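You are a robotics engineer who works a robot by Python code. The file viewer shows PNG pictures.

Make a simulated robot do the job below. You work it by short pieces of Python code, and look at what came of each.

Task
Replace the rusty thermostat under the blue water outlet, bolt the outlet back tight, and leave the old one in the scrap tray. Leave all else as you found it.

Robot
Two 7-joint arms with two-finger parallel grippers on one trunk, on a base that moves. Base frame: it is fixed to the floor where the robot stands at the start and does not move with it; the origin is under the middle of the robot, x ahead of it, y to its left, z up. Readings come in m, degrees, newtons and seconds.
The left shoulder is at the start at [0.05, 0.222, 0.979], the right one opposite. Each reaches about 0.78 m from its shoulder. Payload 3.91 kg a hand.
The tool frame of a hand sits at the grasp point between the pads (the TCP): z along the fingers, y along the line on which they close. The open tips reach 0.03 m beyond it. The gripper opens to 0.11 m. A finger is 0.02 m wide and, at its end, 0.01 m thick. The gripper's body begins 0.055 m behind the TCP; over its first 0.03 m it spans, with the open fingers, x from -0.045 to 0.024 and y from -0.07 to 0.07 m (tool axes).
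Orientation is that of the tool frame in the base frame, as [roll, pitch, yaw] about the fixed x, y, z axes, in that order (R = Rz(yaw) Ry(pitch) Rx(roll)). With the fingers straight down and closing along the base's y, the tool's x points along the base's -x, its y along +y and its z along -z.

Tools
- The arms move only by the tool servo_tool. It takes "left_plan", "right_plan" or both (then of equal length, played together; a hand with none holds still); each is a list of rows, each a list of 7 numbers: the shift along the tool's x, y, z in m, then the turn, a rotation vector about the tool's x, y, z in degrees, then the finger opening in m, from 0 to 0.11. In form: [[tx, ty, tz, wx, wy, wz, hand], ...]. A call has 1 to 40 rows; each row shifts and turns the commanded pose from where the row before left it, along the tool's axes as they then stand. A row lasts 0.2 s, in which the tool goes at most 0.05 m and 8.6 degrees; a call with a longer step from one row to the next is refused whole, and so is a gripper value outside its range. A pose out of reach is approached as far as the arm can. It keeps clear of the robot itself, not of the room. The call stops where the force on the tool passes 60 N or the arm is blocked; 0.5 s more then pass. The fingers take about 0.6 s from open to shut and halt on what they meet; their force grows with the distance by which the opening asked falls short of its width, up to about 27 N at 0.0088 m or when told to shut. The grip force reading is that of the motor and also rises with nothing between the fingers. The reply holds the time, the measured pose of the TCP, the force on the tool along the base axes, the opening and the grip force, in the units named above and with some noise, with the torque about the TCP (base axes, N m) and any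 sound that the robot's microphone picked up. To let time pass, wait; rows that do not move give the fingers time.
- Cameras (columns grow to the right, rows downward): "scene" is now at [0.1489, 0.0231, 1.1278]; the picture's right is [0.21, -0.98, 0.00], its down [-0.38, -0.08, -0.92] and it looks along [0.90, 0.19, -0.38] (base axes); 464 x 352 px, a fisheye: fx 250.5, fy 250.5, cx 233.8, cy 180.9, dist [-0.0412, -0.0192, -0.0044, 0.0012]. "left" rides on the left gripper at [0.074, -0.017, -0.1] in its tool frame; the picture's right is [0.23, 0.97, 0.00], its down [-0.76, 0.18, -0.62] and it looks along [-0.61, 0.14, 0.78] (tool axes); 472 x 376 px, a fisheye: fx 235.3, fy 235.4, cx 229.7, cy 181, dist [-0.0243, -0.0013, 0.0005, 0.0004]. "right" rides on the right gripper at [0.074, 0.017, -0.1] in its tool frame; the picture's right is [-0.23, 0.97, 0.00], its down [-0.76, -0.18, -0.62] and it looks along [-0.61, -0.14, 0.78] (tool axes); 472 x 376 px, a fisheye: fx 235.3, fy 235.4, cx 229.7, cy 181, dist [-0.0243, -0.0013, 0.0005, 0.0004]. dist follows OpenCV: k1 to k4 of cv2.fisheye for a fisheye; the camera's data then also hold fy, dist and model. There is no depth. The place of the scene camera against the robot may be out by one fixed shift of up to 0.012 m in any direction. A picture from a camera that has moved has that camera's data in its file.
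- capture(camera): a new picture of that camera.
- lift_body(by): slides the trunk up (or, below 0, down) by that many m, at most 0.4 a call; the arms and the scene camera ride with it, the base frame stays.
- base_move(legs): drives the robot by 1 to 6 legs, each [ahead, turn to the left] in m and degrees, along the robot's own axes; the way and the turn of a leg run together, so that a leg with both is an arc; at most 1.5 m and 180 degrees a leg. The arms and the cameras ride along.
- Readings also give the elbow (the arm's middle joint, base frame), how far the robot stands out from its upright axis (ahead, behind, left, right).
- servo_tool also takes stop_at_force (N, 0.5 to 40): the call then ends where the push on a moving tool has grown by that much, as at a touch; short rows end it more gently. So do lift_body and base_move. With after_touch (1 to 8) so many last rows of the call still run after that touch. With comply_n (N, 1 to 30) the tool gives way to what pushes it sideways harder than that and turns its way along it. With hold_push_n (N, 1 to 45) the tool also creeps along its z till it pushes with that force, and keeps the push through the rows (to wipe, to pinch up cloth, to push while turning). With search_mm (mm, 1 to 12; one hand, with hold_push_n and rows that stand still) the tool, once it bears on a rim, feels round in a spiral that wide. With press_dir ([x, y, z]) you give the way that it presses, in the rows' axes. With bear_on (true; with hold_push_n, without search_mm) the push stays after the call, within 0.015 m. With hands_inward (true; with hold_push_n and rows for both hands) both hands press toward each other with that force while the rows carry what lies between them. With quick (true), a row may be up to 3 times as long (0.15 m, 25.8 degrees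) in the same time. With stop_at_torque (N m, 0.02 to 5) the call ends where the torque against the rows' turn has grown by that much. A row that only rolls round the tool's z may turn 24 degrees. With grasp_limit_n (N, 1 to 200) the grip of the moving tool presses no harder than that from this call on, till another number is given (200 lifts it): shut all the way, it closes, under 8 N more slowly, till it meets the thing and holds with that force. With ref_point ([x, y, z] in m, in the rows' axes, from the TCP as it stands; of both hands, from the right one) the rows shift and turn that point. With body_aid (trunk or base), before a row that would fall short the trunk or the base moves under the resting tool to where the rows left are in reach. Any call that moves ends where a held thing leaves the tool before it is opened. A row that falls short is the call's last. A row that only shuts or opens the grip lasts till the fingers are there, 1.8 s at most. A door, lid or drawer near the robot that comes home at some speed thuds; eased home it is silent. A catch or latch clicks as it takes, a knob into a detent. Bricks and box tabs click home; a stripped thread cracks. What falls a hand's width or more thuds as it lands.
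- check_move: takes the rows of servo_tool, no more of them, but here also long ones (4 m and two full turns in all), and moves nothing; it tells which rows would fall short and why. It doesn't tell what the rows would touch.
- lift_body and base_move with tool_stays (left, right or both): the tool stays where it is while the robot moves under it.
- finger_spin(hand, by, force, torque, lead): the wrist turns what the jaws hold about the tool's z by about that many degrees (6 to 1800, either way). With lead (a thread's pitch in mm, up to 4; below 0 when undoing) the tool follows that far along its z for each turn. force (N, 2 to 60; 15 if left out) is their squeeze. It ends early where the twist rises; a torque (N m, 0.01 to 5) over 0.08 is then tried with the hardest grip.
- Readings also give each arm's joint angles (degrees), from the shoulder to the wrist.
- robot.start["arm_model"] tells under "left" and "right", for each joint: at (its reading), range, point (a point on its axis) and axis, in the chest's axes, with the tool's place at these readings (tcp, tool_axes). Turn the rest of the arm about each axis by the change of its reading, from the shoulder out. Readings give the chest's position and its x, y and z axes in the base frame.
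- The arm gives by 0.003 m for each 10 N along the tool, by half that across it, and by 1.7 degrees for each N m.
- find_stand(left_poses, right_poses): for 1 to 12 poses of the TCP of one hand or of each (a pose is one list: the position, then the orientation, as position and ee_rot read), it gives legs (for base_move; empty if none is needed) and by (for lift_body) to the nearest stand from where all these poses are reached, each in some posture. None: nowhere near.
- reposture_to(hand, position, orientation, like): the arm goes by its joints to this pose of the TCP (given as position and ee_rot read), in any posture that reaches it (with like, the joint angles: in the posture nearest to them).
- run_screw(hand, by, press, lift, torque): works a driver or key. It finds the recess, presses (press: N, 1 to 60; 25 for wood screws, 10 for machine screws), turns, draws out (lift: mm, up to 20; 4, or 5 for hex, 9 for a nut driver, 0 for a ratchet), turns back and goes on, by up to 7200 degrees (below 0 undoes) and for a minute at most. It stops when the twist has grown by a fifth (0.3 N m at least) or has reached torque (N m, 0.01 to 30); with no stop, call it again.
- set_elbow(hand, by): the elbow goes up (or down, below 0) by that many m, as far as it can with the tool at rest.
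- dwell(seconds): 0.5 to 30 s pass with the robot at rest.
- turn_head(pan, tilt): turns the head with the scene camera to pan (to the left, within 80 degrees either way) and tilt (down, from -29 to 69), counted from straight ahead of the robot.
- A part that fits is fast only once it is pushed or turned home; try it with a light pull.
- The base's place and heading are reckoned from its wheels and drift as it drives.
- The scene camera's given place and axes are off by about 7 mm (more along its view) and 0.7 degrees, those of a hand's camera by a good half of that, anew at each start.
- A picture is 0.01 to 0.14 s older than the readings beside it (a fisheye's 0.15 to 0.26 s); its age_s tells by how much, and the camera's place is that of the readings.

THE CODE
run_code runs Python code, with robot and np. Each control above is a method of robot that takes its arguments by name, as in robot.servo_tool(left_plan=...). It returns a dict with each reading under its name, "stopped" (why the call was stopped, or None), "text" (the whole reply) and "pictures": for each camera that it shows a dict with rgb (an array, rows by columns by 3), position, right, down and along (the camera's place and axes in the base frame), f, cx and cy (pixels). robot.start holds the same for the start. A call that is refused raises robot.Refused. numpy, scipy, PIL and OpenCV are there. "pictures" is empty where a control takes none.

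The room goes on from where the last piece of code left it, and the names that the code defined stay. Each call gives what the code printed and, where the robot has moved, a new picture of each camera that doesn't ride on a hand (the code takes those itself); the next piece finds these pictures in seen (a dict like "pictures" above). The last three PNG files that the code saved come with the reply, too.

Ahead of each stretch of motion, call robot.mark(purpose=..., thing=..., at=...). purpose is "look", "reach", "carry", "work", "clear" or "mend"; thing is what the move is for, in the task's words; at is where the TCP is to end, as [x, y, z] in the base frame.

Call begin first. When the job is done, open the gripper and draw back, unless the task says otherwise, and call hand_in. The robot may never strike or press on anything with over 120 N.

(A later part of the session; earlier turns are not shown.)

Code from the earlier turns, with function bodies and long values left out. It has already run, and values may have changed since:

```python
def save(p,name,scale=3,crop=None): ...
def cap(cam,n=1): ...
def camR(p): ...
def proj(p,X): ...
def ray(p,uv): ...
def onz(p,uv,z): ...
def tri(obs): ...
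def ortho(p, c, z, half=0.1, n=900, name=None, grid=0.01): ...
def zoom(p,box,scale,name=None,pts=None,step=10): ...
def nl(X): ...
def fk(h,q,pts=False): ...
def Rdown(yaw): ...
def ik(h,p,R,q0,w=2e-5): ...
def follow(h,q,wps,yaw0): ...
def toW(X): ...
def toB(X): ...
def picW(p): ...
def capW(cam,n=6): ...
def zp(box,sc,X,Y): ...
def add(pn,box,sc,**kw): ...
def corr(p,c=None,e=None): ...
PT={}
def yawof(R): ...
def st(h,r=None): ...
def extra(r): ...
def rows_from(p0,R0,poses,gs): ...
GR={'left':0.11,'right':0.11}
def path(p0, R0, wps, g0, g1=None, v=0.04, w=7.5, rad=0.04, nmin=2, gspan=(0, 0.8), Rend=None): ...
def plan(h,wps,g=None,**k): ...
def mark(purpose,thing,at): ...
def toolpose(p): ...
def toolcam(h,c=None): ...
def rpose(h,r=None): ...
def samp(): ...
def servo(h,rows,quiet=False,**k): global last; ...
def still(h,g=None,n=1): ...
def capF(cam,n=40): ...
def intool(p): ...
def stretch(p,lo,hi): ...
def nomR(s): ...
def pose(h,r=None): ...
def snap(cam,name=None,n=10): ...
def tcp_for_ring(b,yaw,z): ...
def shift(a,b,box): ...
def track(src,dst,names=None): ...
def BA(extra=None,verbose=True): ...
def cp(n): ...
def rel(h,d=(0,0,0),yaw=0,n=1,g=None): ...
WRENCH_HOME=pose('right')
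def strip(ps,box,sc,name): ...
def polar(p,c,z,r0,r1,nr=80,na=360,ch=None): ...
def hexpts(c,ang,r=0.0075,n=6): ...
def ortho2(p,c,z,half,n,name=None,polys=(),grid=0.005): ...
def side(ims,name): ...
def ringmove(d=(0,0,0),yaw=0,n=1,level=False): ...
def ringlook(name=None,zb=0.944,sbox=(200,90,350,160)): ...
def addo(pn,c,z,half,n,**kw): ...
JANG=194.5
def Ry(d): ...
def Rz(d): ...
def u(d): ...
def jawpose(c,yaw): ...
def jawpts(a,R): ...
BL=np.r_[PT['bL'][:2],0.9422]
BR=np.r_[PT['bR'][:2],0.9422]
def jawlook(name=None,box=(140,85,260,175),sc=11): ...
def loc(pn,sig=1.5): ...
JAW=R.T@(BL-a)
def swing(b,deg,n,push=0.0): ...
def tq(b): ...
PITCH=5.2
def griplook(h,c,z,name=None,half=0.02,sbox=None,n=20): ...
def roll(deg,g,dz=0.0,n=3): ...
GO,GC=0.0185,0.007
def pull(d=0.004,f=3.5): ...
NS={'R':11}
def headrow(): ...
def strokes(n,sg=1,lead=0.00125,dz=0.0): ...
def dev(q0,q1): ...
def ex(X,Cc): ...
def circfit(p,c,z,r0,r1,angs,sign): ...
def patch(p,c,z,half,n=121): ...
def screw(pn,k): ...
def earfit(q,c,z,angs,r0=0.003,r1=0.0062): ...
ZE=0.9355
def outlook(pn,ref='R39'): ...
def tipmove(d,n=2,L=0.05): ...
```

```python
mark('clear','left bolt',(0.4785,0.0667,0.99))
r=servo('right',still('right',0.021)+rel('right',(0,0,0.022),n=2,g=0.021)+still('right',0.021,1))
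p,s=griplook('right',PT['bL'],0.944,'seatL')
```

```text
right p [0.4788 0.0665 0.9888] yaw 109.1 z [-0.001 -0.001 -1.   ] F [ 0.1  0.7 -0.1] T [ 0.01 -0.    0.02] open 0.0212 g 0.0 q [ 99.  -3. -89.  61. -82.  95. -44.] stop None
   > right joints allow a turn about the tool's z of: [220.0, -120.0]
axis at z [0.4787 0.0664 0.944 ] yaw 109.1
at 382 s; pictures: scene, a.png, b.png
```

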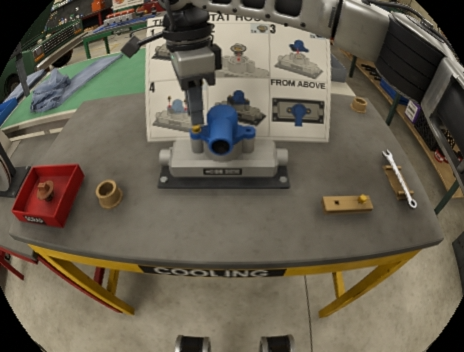

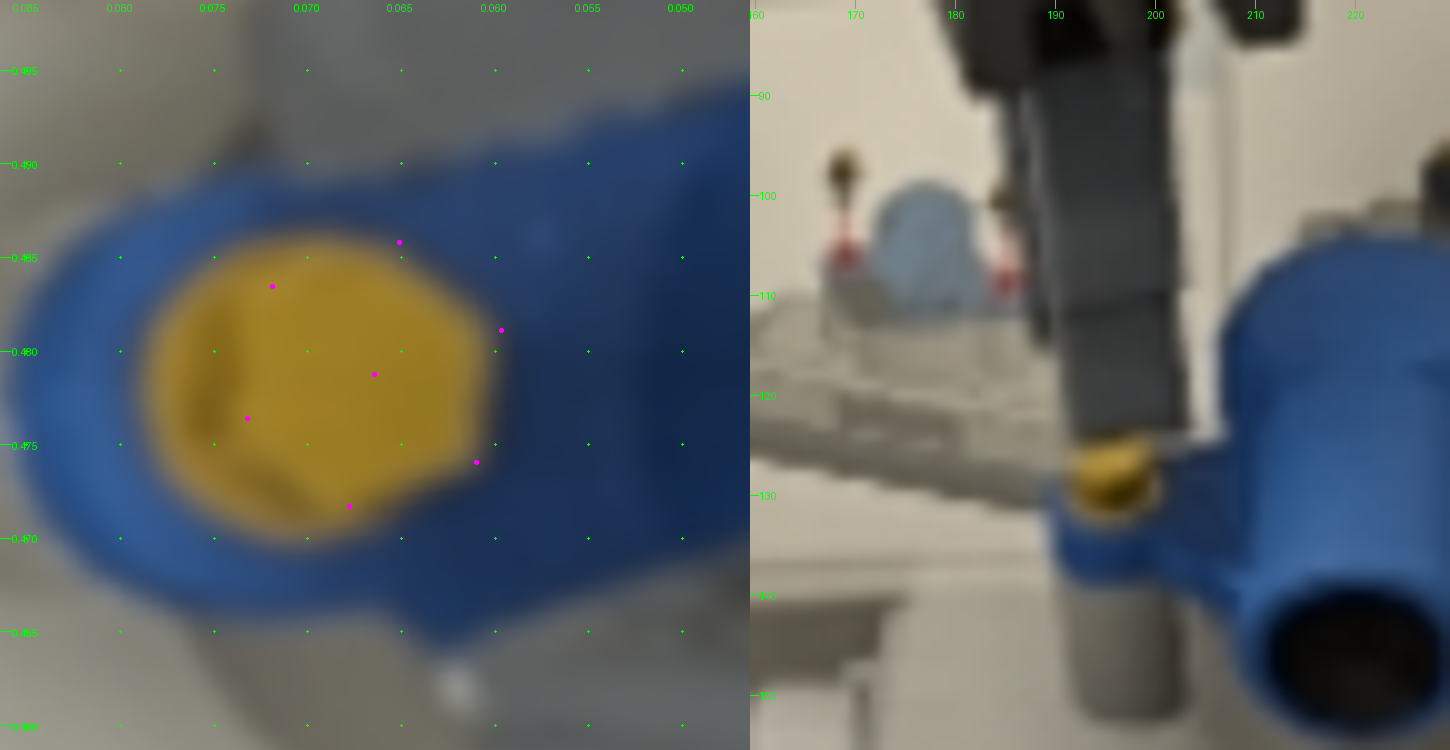

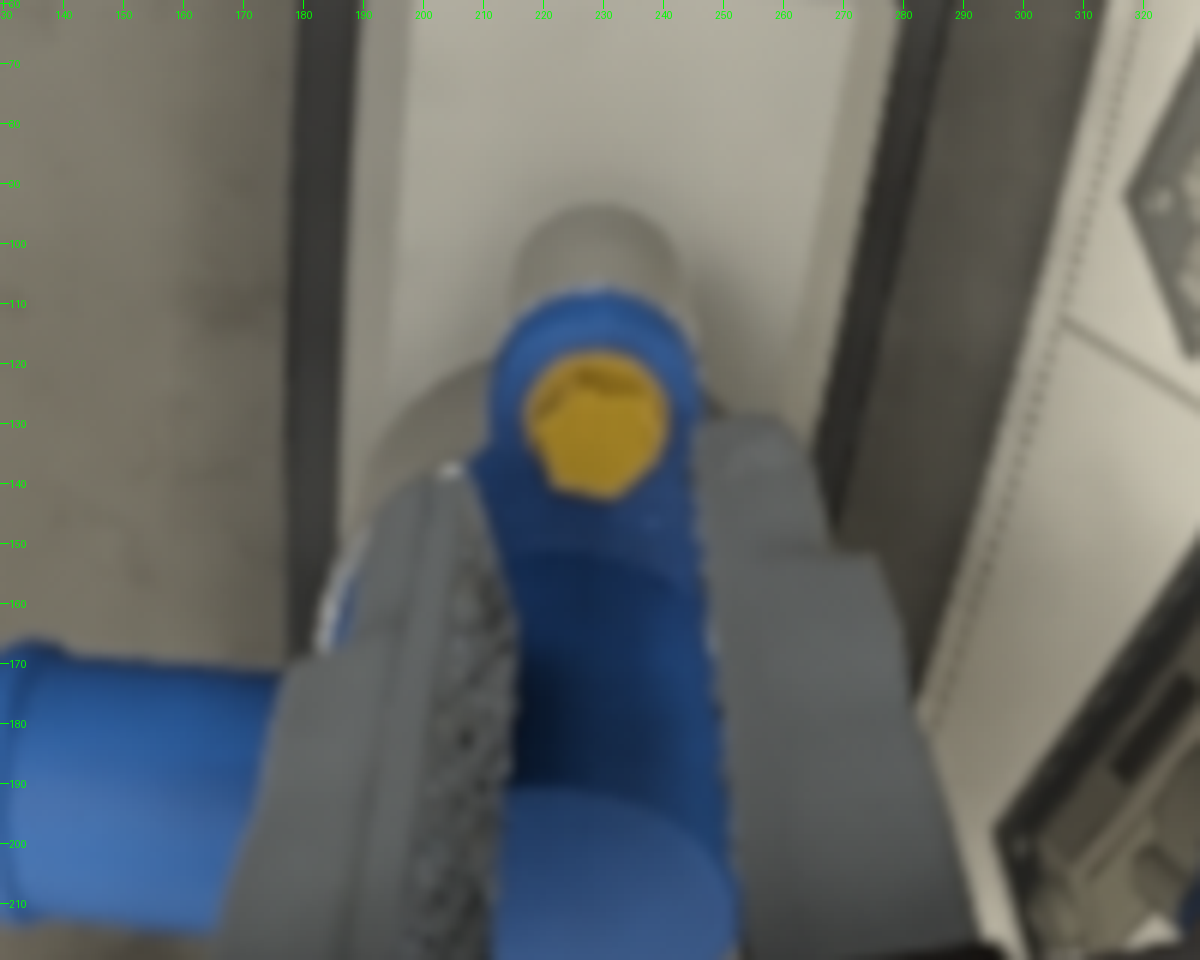

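```python
h2=np.array([0.3784,-0.2322,0.8738])
mark('reach','right bolt',(0.3784,-0.2322,0.896))
rows=plan('right',[((0.4788,0.0665,1.035),109.1),((0.42,-0.12,1.03),None),((0.3784,-0.2322,0.97),119.5),((0.3784,-0.2322,0.912),119.5)],g=0.022,v=0.035,w=7,rad=0.025)
print(len(rows))
r=servo('right',rows+still('right',0.022,2))
p,s=griplook('right',h2,0.8738)
```

```text
15
right p [ 0.3784 -0.2328  0.9137] yaw 119.1 z [-0.006 -0.002 -1.   ] F [-0.4 -0.3  0.4] T [-0.    0.02  0.02] open 0.0212 g 0.0 q [ 89.  60. -89. 120. -90.  91. -60.] stop None
   > left_mean force: [-0.06, 0.18, -0.02]
   > right_mean force: [-0.24, 0.02, 0.22]
   > right joints allow a turn about the tool's z of: [230.0, -110.0]
axis at z [ 0.3782 -0.2328  0.8738] yaw 119.1
at 386 s; pictures: scene, a.png, b.png
```

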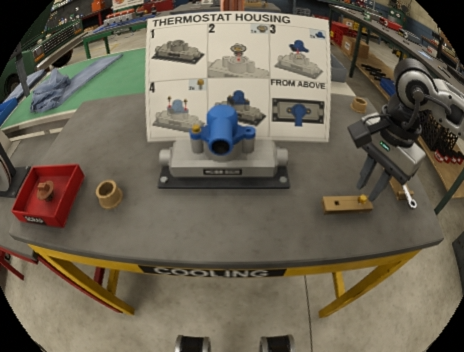

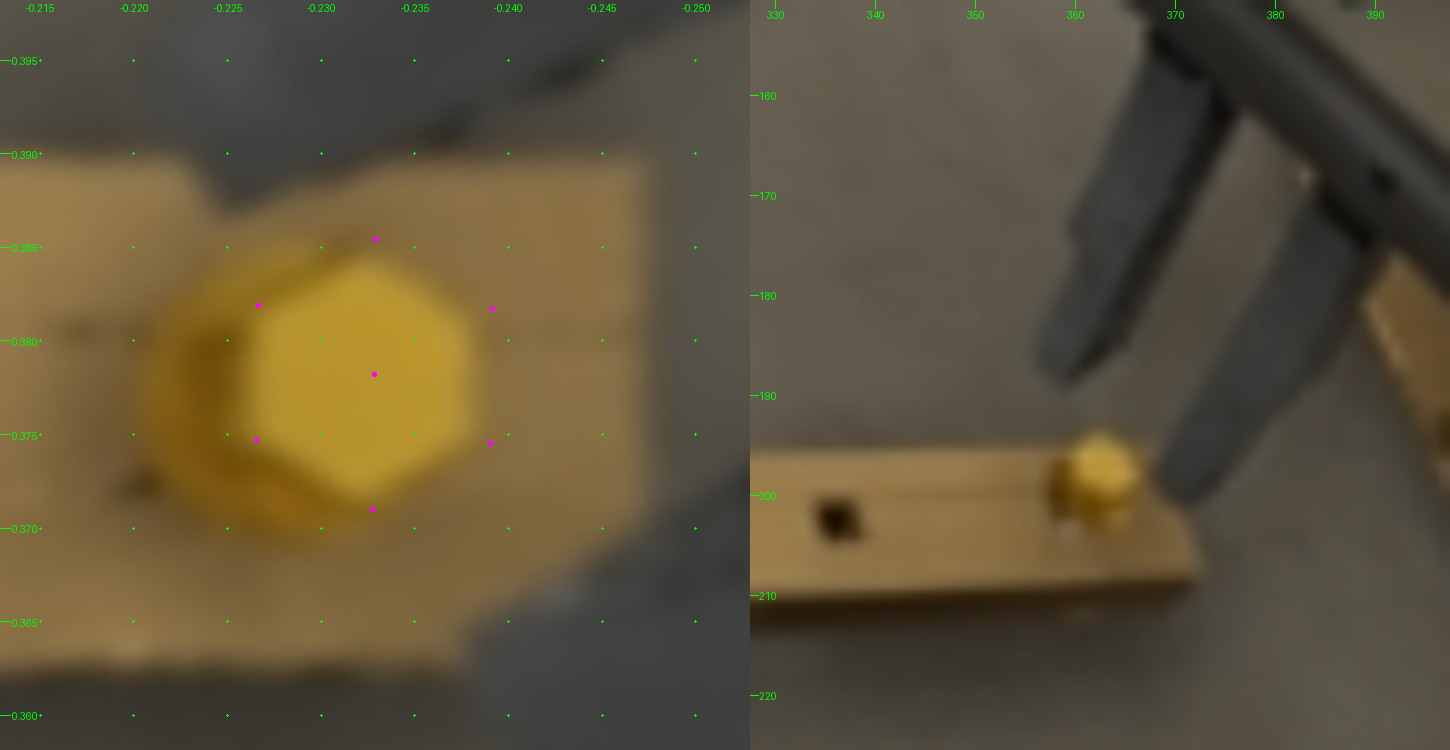

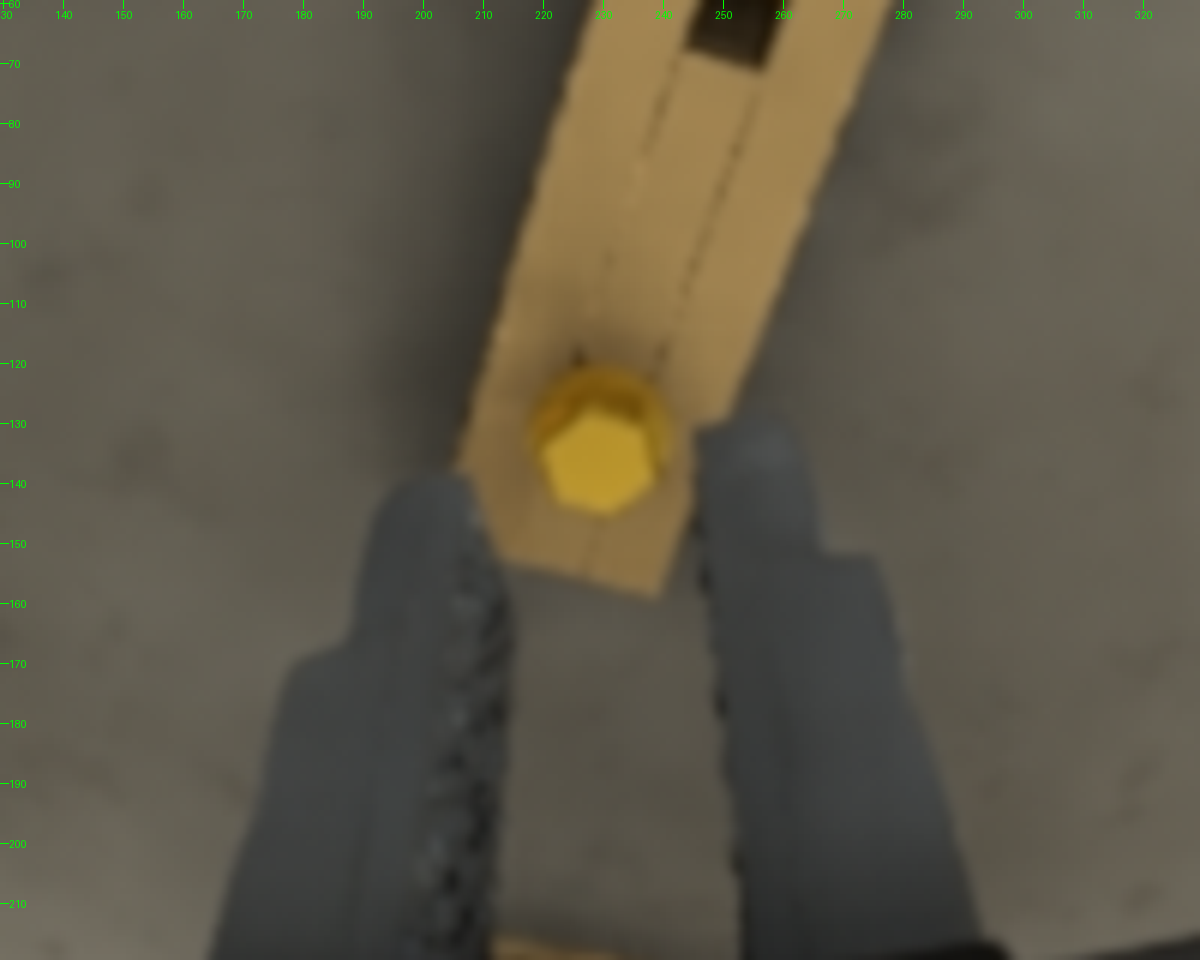

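```python
rows=plan('right',[((0.3781,-0.2322,0.8962),119.5)],g=0.022,v=0.006,w=5)
r=servo('right',rows+still('right',0.022,1)+still('right',GC,1))
print(headrow())
p,s=griplook('right',h2,0.8738)
```

```text
right p [ 0.3772 -0.231   0.8949] yaw 119.7 z [ 0.002 -0.001 -1.   ] F [-1.  -0.3 -0.3] T [ 0.02  0.02 -0.03] open 0.0121 g 14.9 q [ 87.  60. -90. 120. -93.  88. -60.] stop None
   > left_mean force: [-0.13, 0.01, 0.03]
   > right_mean force: [0.01, -0.13, -0.1]
   > right joints allow a turn about the tool's z of: [230.0, -110.0]
171
axis at z [ 0.3772 -0.2311  0.8738] yaw 119.7
at 388 s; pictures: scene, a.png, b.png
```

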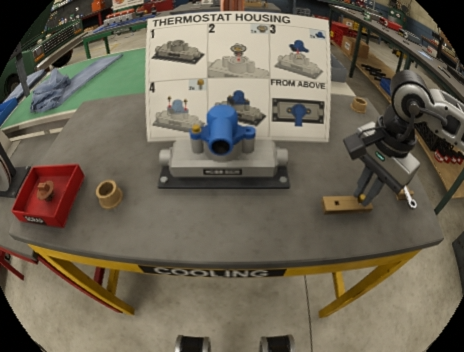

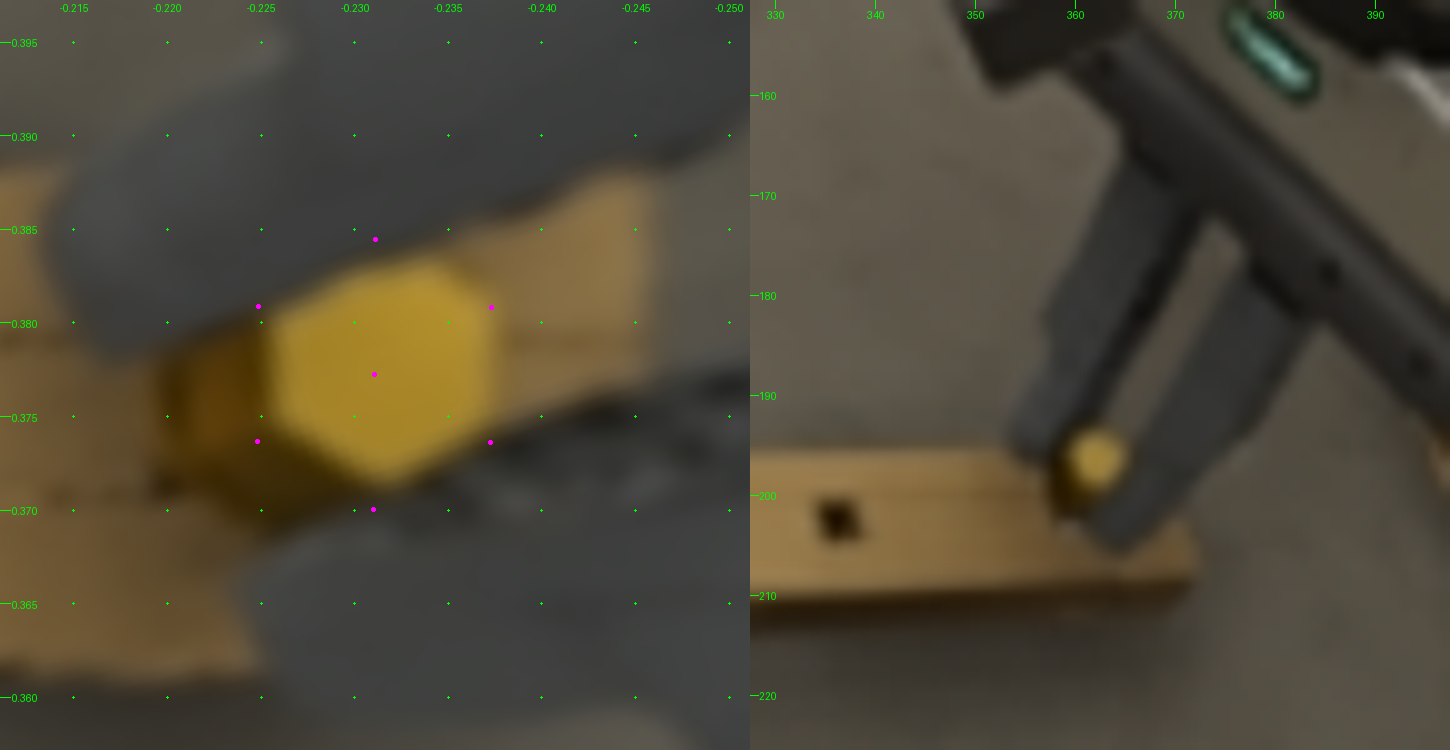

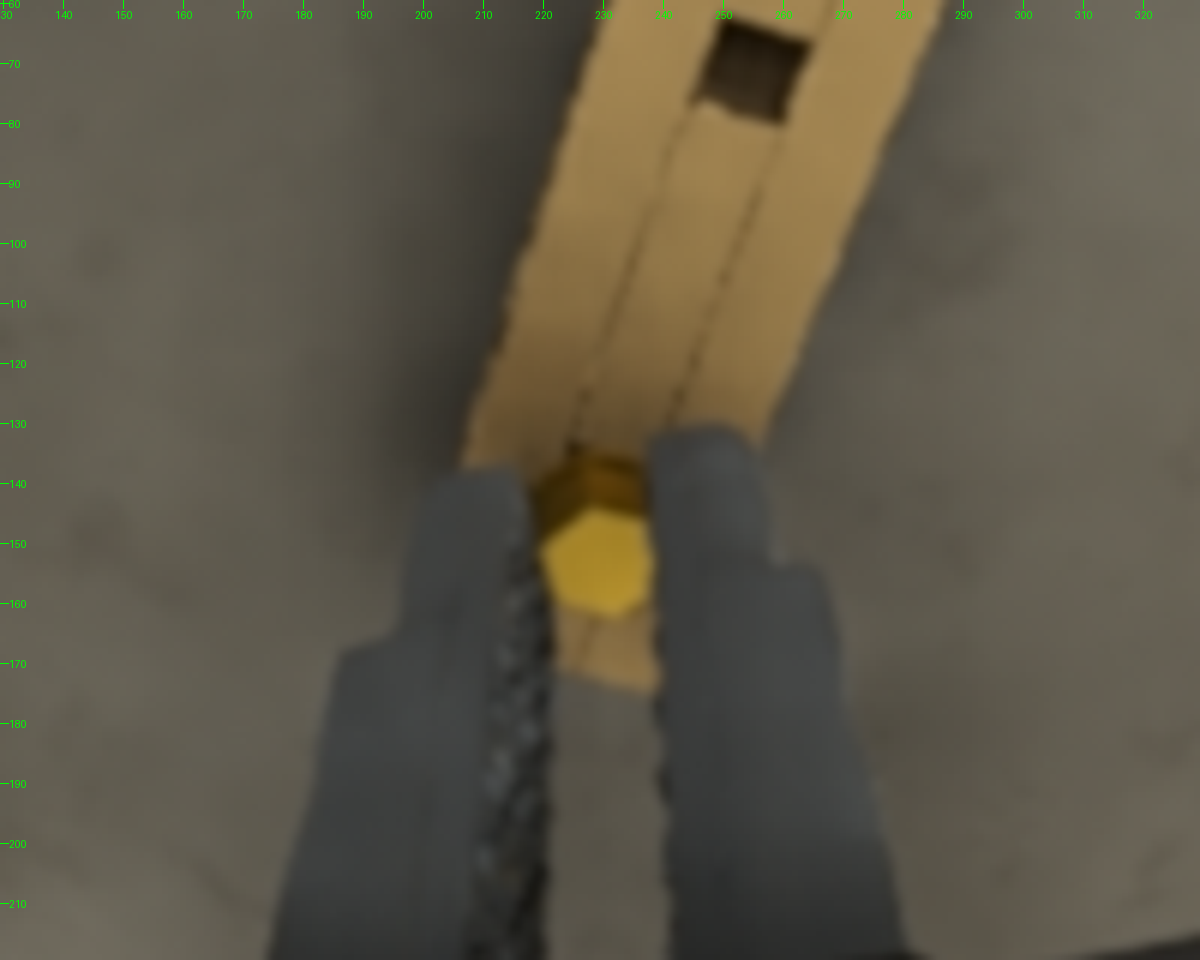

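```python
a,R=pose('right'); t=PT['tR']
mark('carry','right bolt',(t[0],t[1],0.9735))
rows=rel('right',(0,0,0.03),n=4)
rows+=path(a+np.array([0,0,0.03]),R,[(np.array([a[0],a[1],0.98]),119.7),(np.array([t[0]-0.01,t[1]-0.03,1.025]),None),(np.array([t[0],t[1],1.012]),120),(np.array([t[0],t[1],0.991]),120)],GC,None,v=0.028,w=6,rad=0.02)
print(len(rows))
r=servo('right',rows+still('right',GC,2))
print(headrow())
p,s=griplook('right',PT['bR'],ZE)
```

```text
18
right p [ 0.4811 -0.0219  0.9924] yaw 119.7 z [-0.003  0.004 -1.   ] F [ 0.1  0.4 -0.4] T [-0.04  0.    0.01] open 0.0121 g 15.0 q [ 98.  14. -87.  78. -83.  96. -55.] stop None
   > left_mean force: [0.01, 0.14, -0.29]
   > right_mean force: [0.41, -0.21, 0.2]
   > right joints allow a turn about the tool's z of: [230.0, -110.0]
161
axis at z [ 0.481  -0.0216  0.9355] yaw 119.7
at 392 s; pictures: scene, a.png, b.png
```

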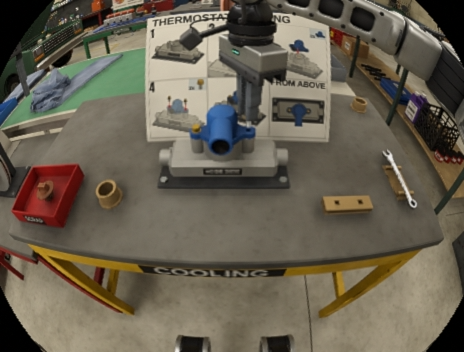

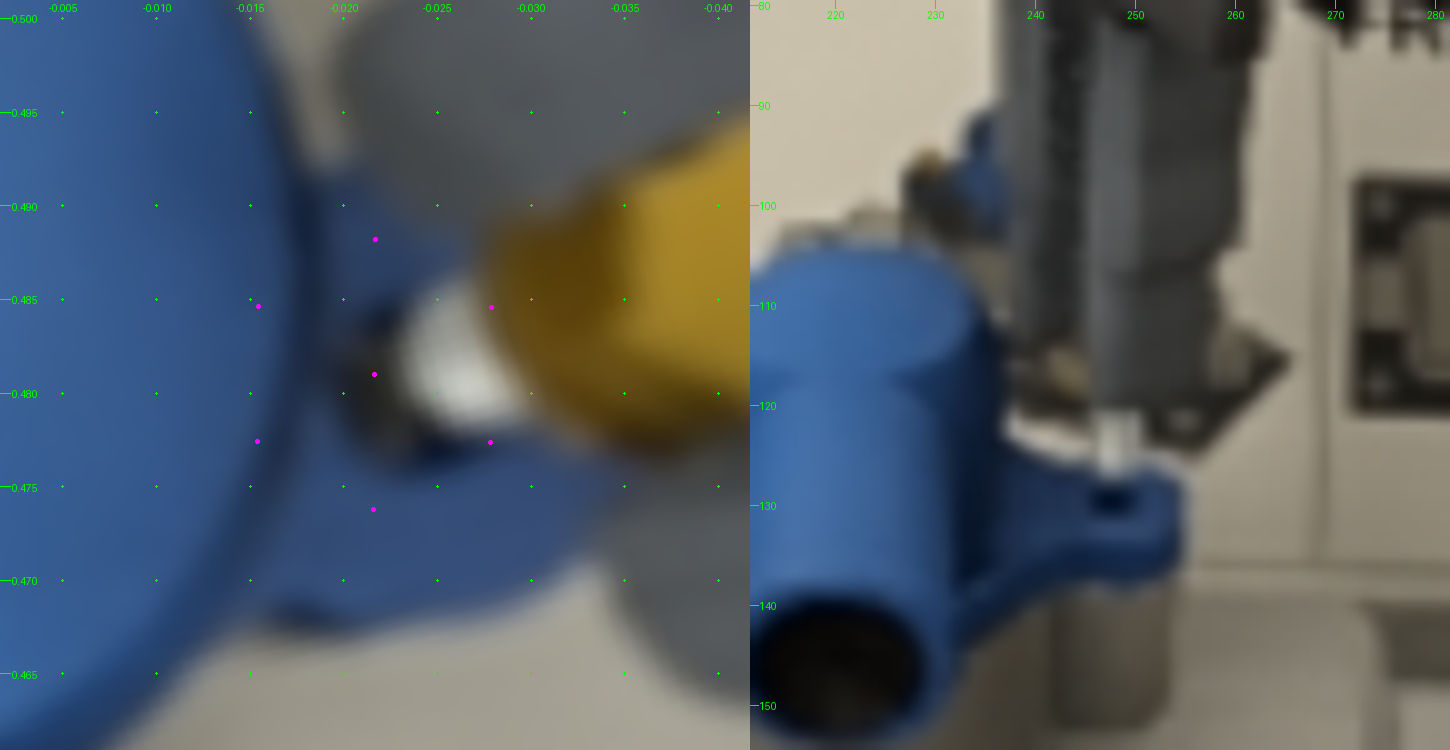

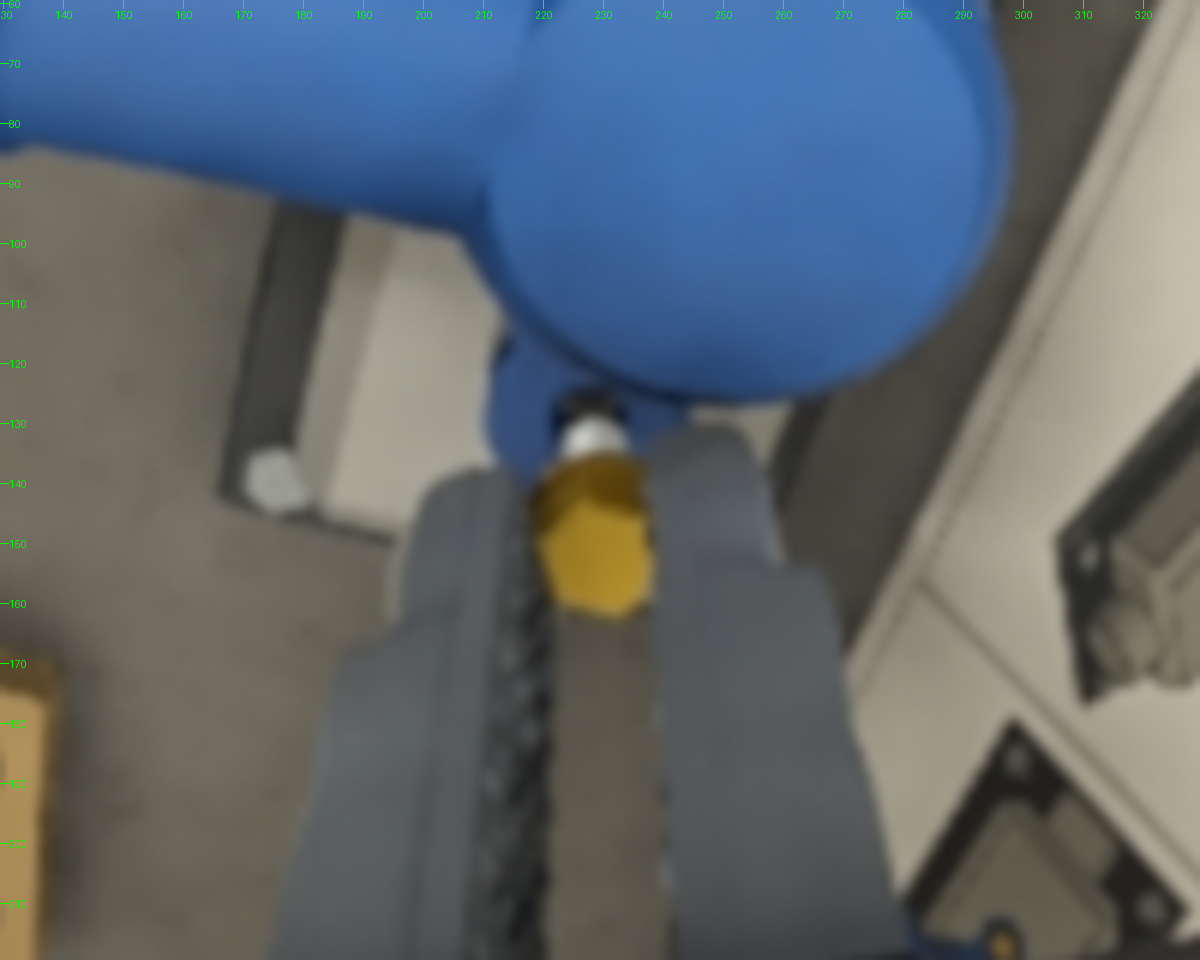

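```python
r=servo('right',tipmove((-0.0008,0.0001,-0.005),n=2)+still('right',GC,1))
p,s=griplook('right',PT['bR'],ZE)
```

```text
right p [ 0.4793 -0.0229  0.9877] yaw 119.6 z [-0.003  0.003 -1.   ] F [ 0.7 -0.1 -0.7] T [0.02 0.02 0.01] open 0.0121 g 15.4 q [ 98.  14. -87.  78. -83.  96. -55.] stop None
   > right joints allow a turn about the tool's z of: [230.0, -110.0]
axis at z [ 0.4791 -0.0227  0.9355] yaw 119.6
at 392 s; pictures: scene, a.png, b.png
```

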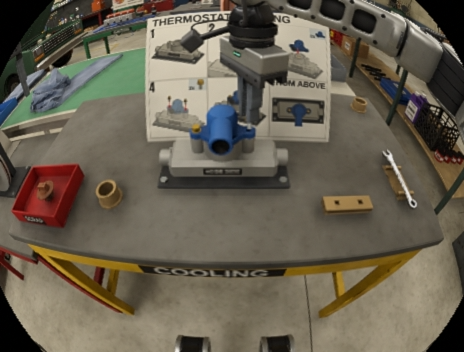

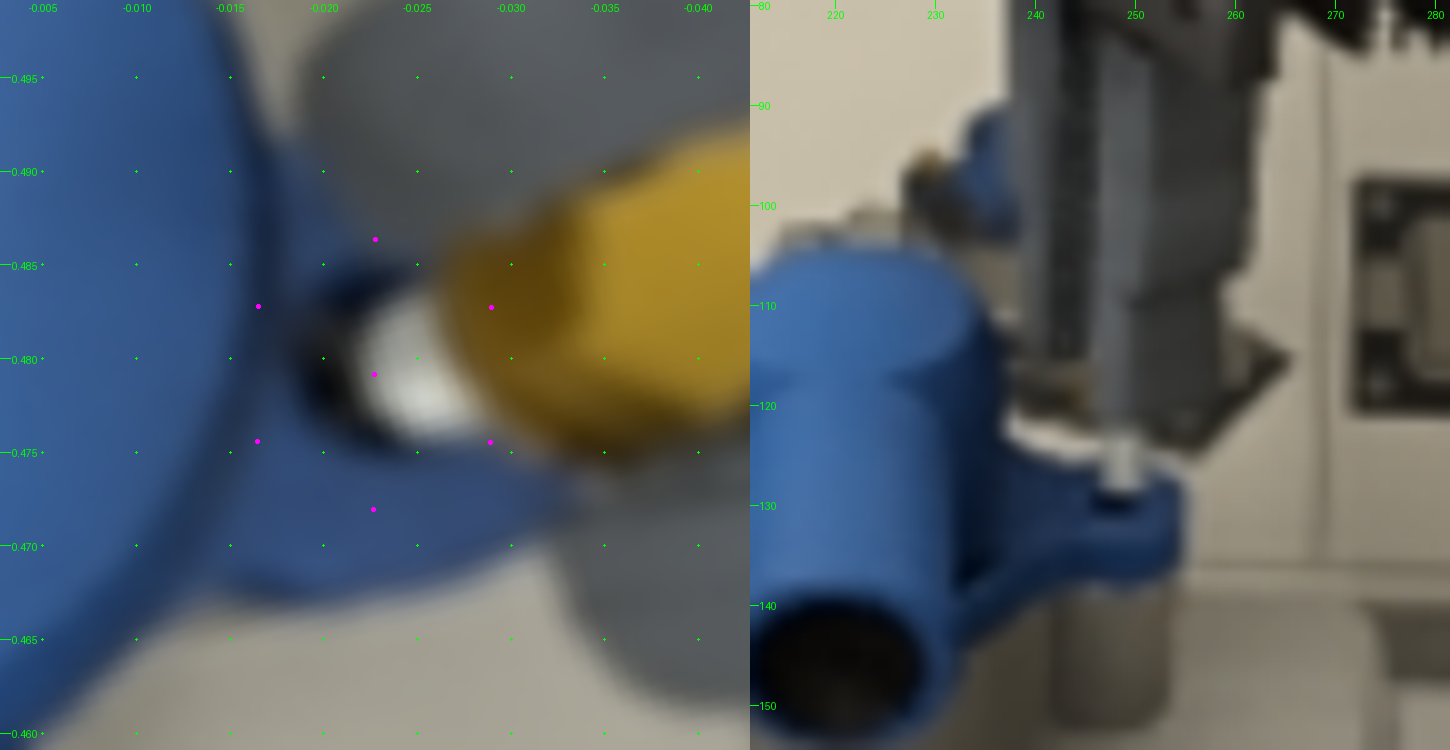

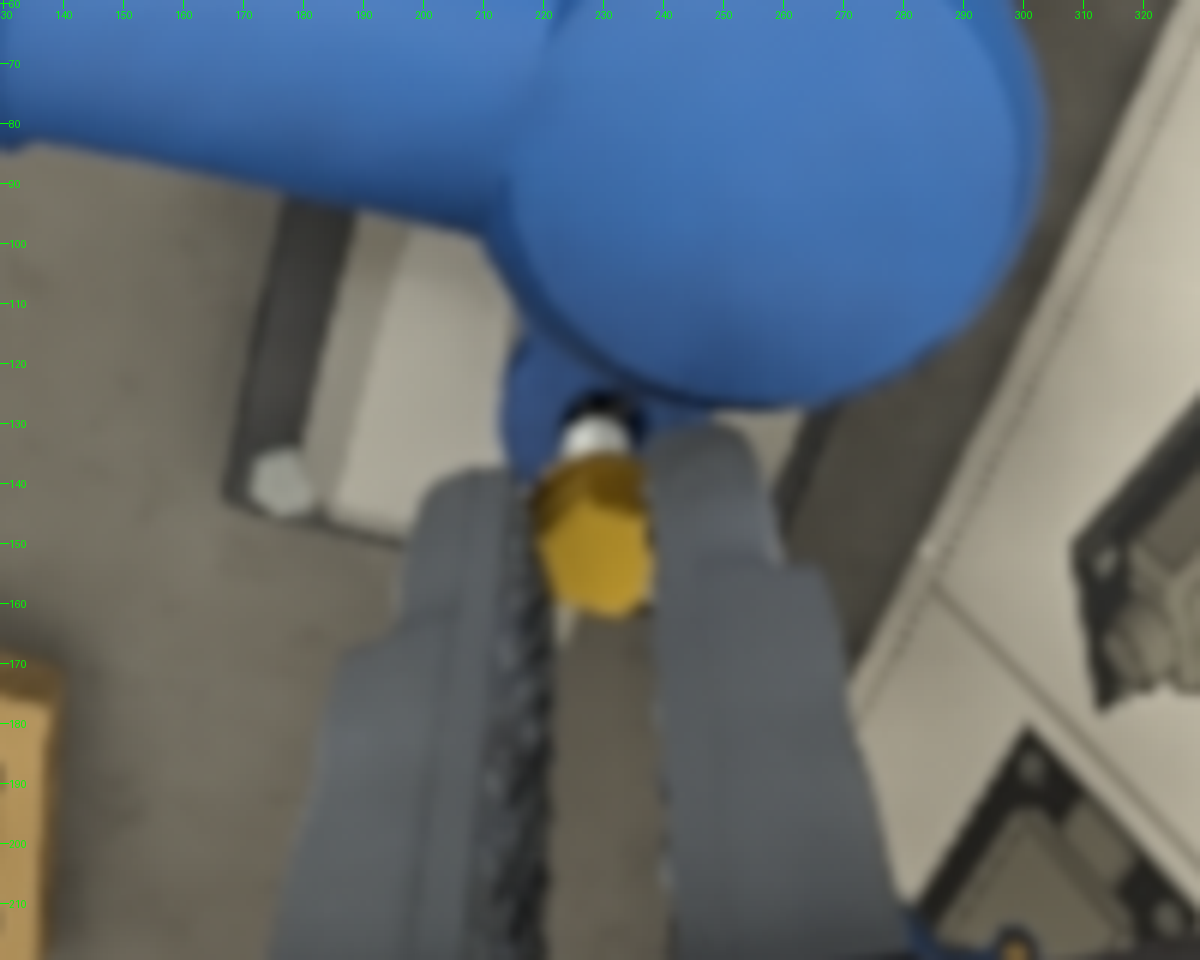

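```python
rows=tipmove((0.0003,0.0012,-0.0015),n=2)
rows+=[[0,0,0.001,0,0,0,GC] for i in range(16)]
r=servo('right',rows,stop_at_force=3)
print(headrow())
p,s=griplook('right',PT['bR'],ZE)
```

```text
right p [ 0.478  -0.0218  0.9734] yaw 119.6 z [ 0.008 -0.004 -1.   ] F [-1.3  1.1  0.3] T [-0.03  0.03  0.02] open 0.0121 g 15.4 q [ 97.  14. -88.  80. -85.  95. -54.] stop stopped in row 16 (right hand): the force on the tool changed by as much as was asked; the commanded pose now lies on the row's line, as far along as the tool got
   > right joints allow a turn about the tool's z of: [230.0, -110.0]
   > stopped in row 16 (right hand): the force on the tool changed by as much as was asked; the commanded pose now lies on the row's line, as far along as the tool got
159
axis at z [ 0.4783 -0.022   0.9355] yaw 119.6
at 396 s; pictures: scene, a.png, b.png
```

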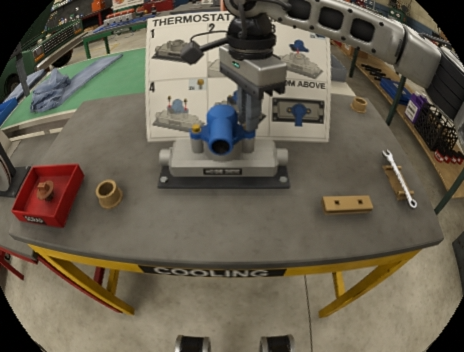

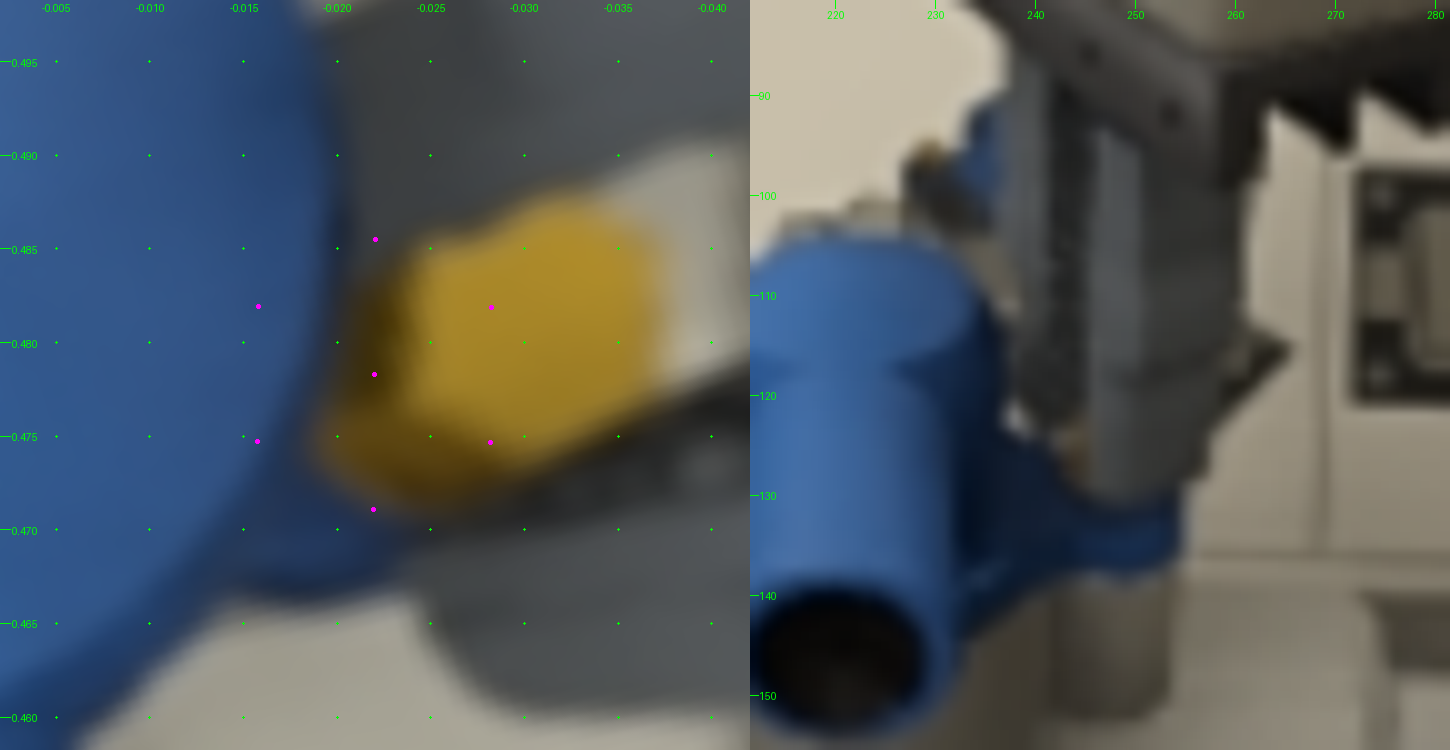

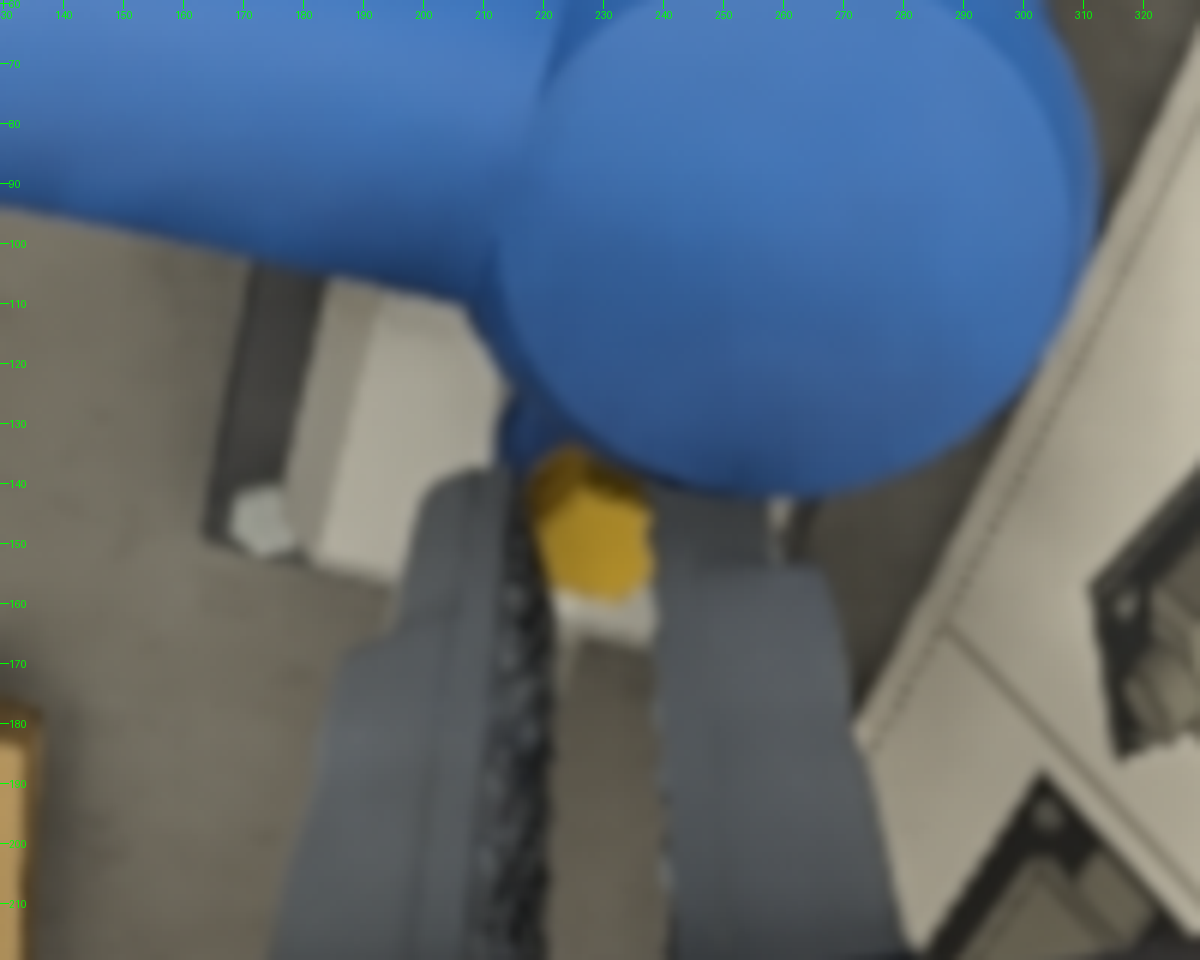

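```python
mark('work','right bolt',(0.4787,-0.0226,0.967))
r=servo('right',roll(-60,GC,-0.0010)); print(headrow())
r=servo('right',strokes(5,-1,dz=0.0)); print(headrow())
free=pull(0.004,3); print(free, headrow())
p,s=griplook('right',PT['bR'],0.948)
```

```text
right p [ 0.4788 -0.022   0.9733] yaw 59.9 z [ 0.003 -0.001 -1.   ] F [0.  0.6 0. ] T [-0.02 -0.03  0.04] open 0.0121 g 14.7 q [ 98.  14. -89.  79. -84.  94.   6.] stop None
   > right joints allow a turn about the tool's z of: [170.0, -170.0]
158
right p [ 0.4788 -0.0221  0.9717] yaw 59.8 z [ 0.001 -0.003 -1.   ] F [ 1.5 -0.1 -0.3] T [ 0.02 -0.02  0.04] open 0.0121 g 16.0 q [ 97.  14. -89.  79. -84.  94.   6.] stop None
   > right joints allow a turn about the tool's z of: [170.0, -170.0]
159
pull z 0.9717 -> 0.9717 0.0121 [-0.1, 0.3, -0.5] stopped in row 4 (right hand): the force on the tool changed by as much as was asked; the commanded pose now lies on the row's line, as far along as the tool got
False 159
axis at z [ 0.4788 -0.0222  0.948 ] yaw 59.8
at 411 s; pictures: scene, a.png, b.png
```

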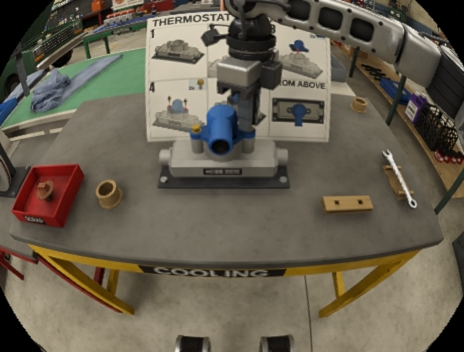

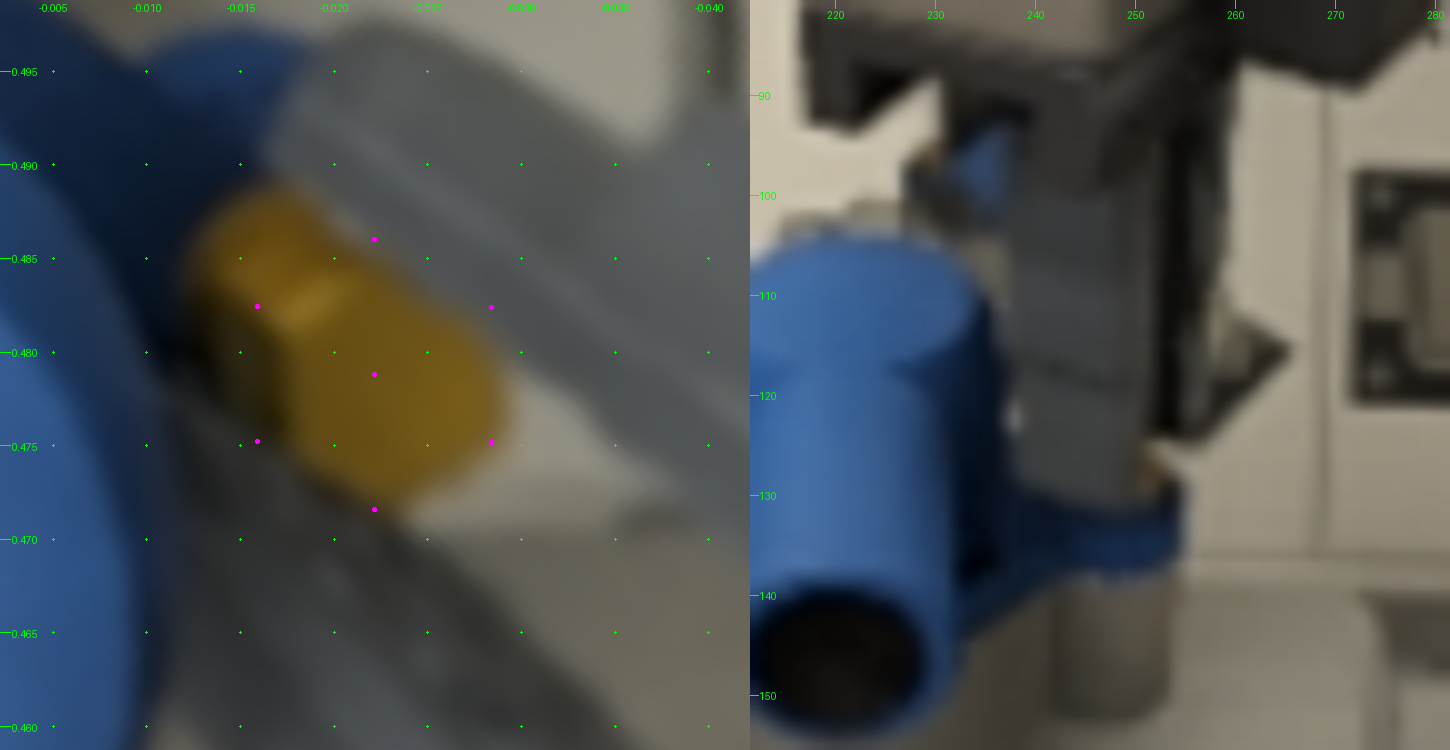

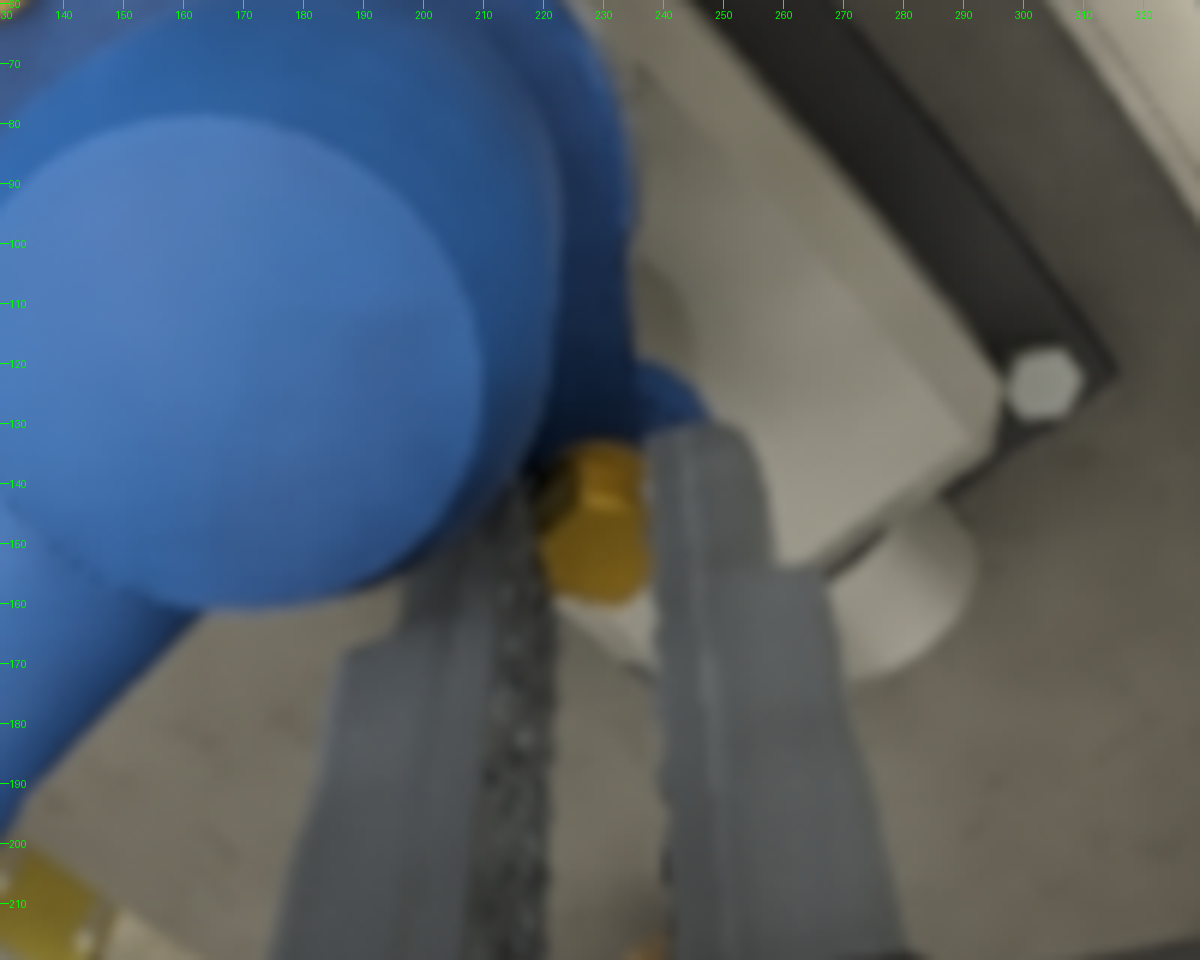

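```python
cnt=6
for n in (5,5,4):
    r=servo('right',strokes(n,-1),quiet=True); cnt+=n; st('right'); print(cnt,headrow(), [l for l in r['text'].split('\n') if 'sound' in l or 'heard' in l])
    if r['stopped'] or not (0.0115<r['right_opening']<0.0128): break
else:
    for i in range(9):
        r=servo('right',still('right',GO)+roll(60,GO)+still('right',GC),quiet=True)
        o=r['right_opening']
        r=servo('right',roll(-60,GC,-0.00125/6,n=6),stop_at_torque=0.13,quiet=True); cnt+=1; st('right'); print(cnt,o,headrow())
        if r['stopped'] or not (0.0115<r['right_opening']<0.0128): break
extra(r)
p,s=griplook('right',PT['bR'],0.944)
```

```text
right p [ 0.4776 -0.022   0.97  ] yaw 59.4 z [ 0.003 -0.008 -1.   ] F [ 0.5 -2.2  1. ] T [-0.04  0.08  0.04] open 0.0121 g 16.0 q [ 97.  14. -89.  79. -84.  94.   6.] stop None
11 159 []
right p [ 0.4783 -0.0214  0.9687] yaw 59.4 z [ 0.005 -0.007 -1.   ] F [ 1.7 -2.6  0.3] T [-0.03 -0.05  0.02] open 0.0121 g 15.6 q [ 96.  14. -88.  79. -85.  94.   6.] stop None
16 161 []
right p [ 0.4797 -0.0219  0.968 ] yaw 59.8 z [ 0.004 -0.005 -1.   ] F [ 0.7 -0.1  0.2] T [-0.   -0.01  0.02] open 0.0121 g 15.5 q [ 96.  14. -88.  79. -85.  94.   6.] stop None
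20 160 []
right p [ 0.4795 -0.0211  0.9675] yaw 59.7 z [ 0.003 -0.006 -1.   ] F [ 1.2 -0.1  1.1] T [-0.04 -0.02 -0.01] open 0.0121 g 15.8 q [ 97.  14. -89.  79. -84.  94.   6.] stop None
21 0.0121 159
right p [ 0.4789 -0.0216  0.9666] yaw 59.4 z [ 0.002 -0.003 -1.   ] F [-0.7 -3.5  0.9] T [-0.11  0.02  0.06] open 0.0121 g 15.4 q [ 96.  14. -88.  79. -85.  94.   6.] stop None
22 0.0121 160
right p [ 0.4785 -0.0218  0.9667] yaw 59.6 z [ 0.005 -0.008 -1.   ] F [ 0.7 -1.8 -1. ] T [-0.06  0.06  0.04] open 0.0121 g 16.1 q [ 97.  14. -89.  79. -84.  94.   6.] stop None
23 0.0121 160
right p [ 0.4789 -0.0209  0.9679] yaw 59.8 z [ 0.005 -0.005 -1.   ] F [-0.5  0.2  2.4] T [0.01 0.03 0.08] open 0.0121 g 16.1 q [ 96.  14. -88.  79. -85.  94.   6.] stop None
24 0.0121 159
right p [ 0.4781 -0.0225  0.9666] yaw 111.3 z [-0.001 -0.002 -1.   ] F [-1.1  0.3 -0.6] T [0.01 0.04 0.08] open 0.0122 g 16.1 q [ 95.  14. -87.  79. -86.  95. -46.] stop stopped in row 3 (right hand): the torque grew by the amount asked; the commanded pose is now the measured one
25 0.0121 161
   > right joints allow a turn about the tool's z of: [220.0, -120.0]
   > stopped in row 3 (right hand): the torque grew by the amount asked; the commanded pose is now the measured one
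axis at z [ 0.4781 -0.0225  0.944 ] yaw 111.3
at 462 s; pictures: scene, a.png, b.png
```

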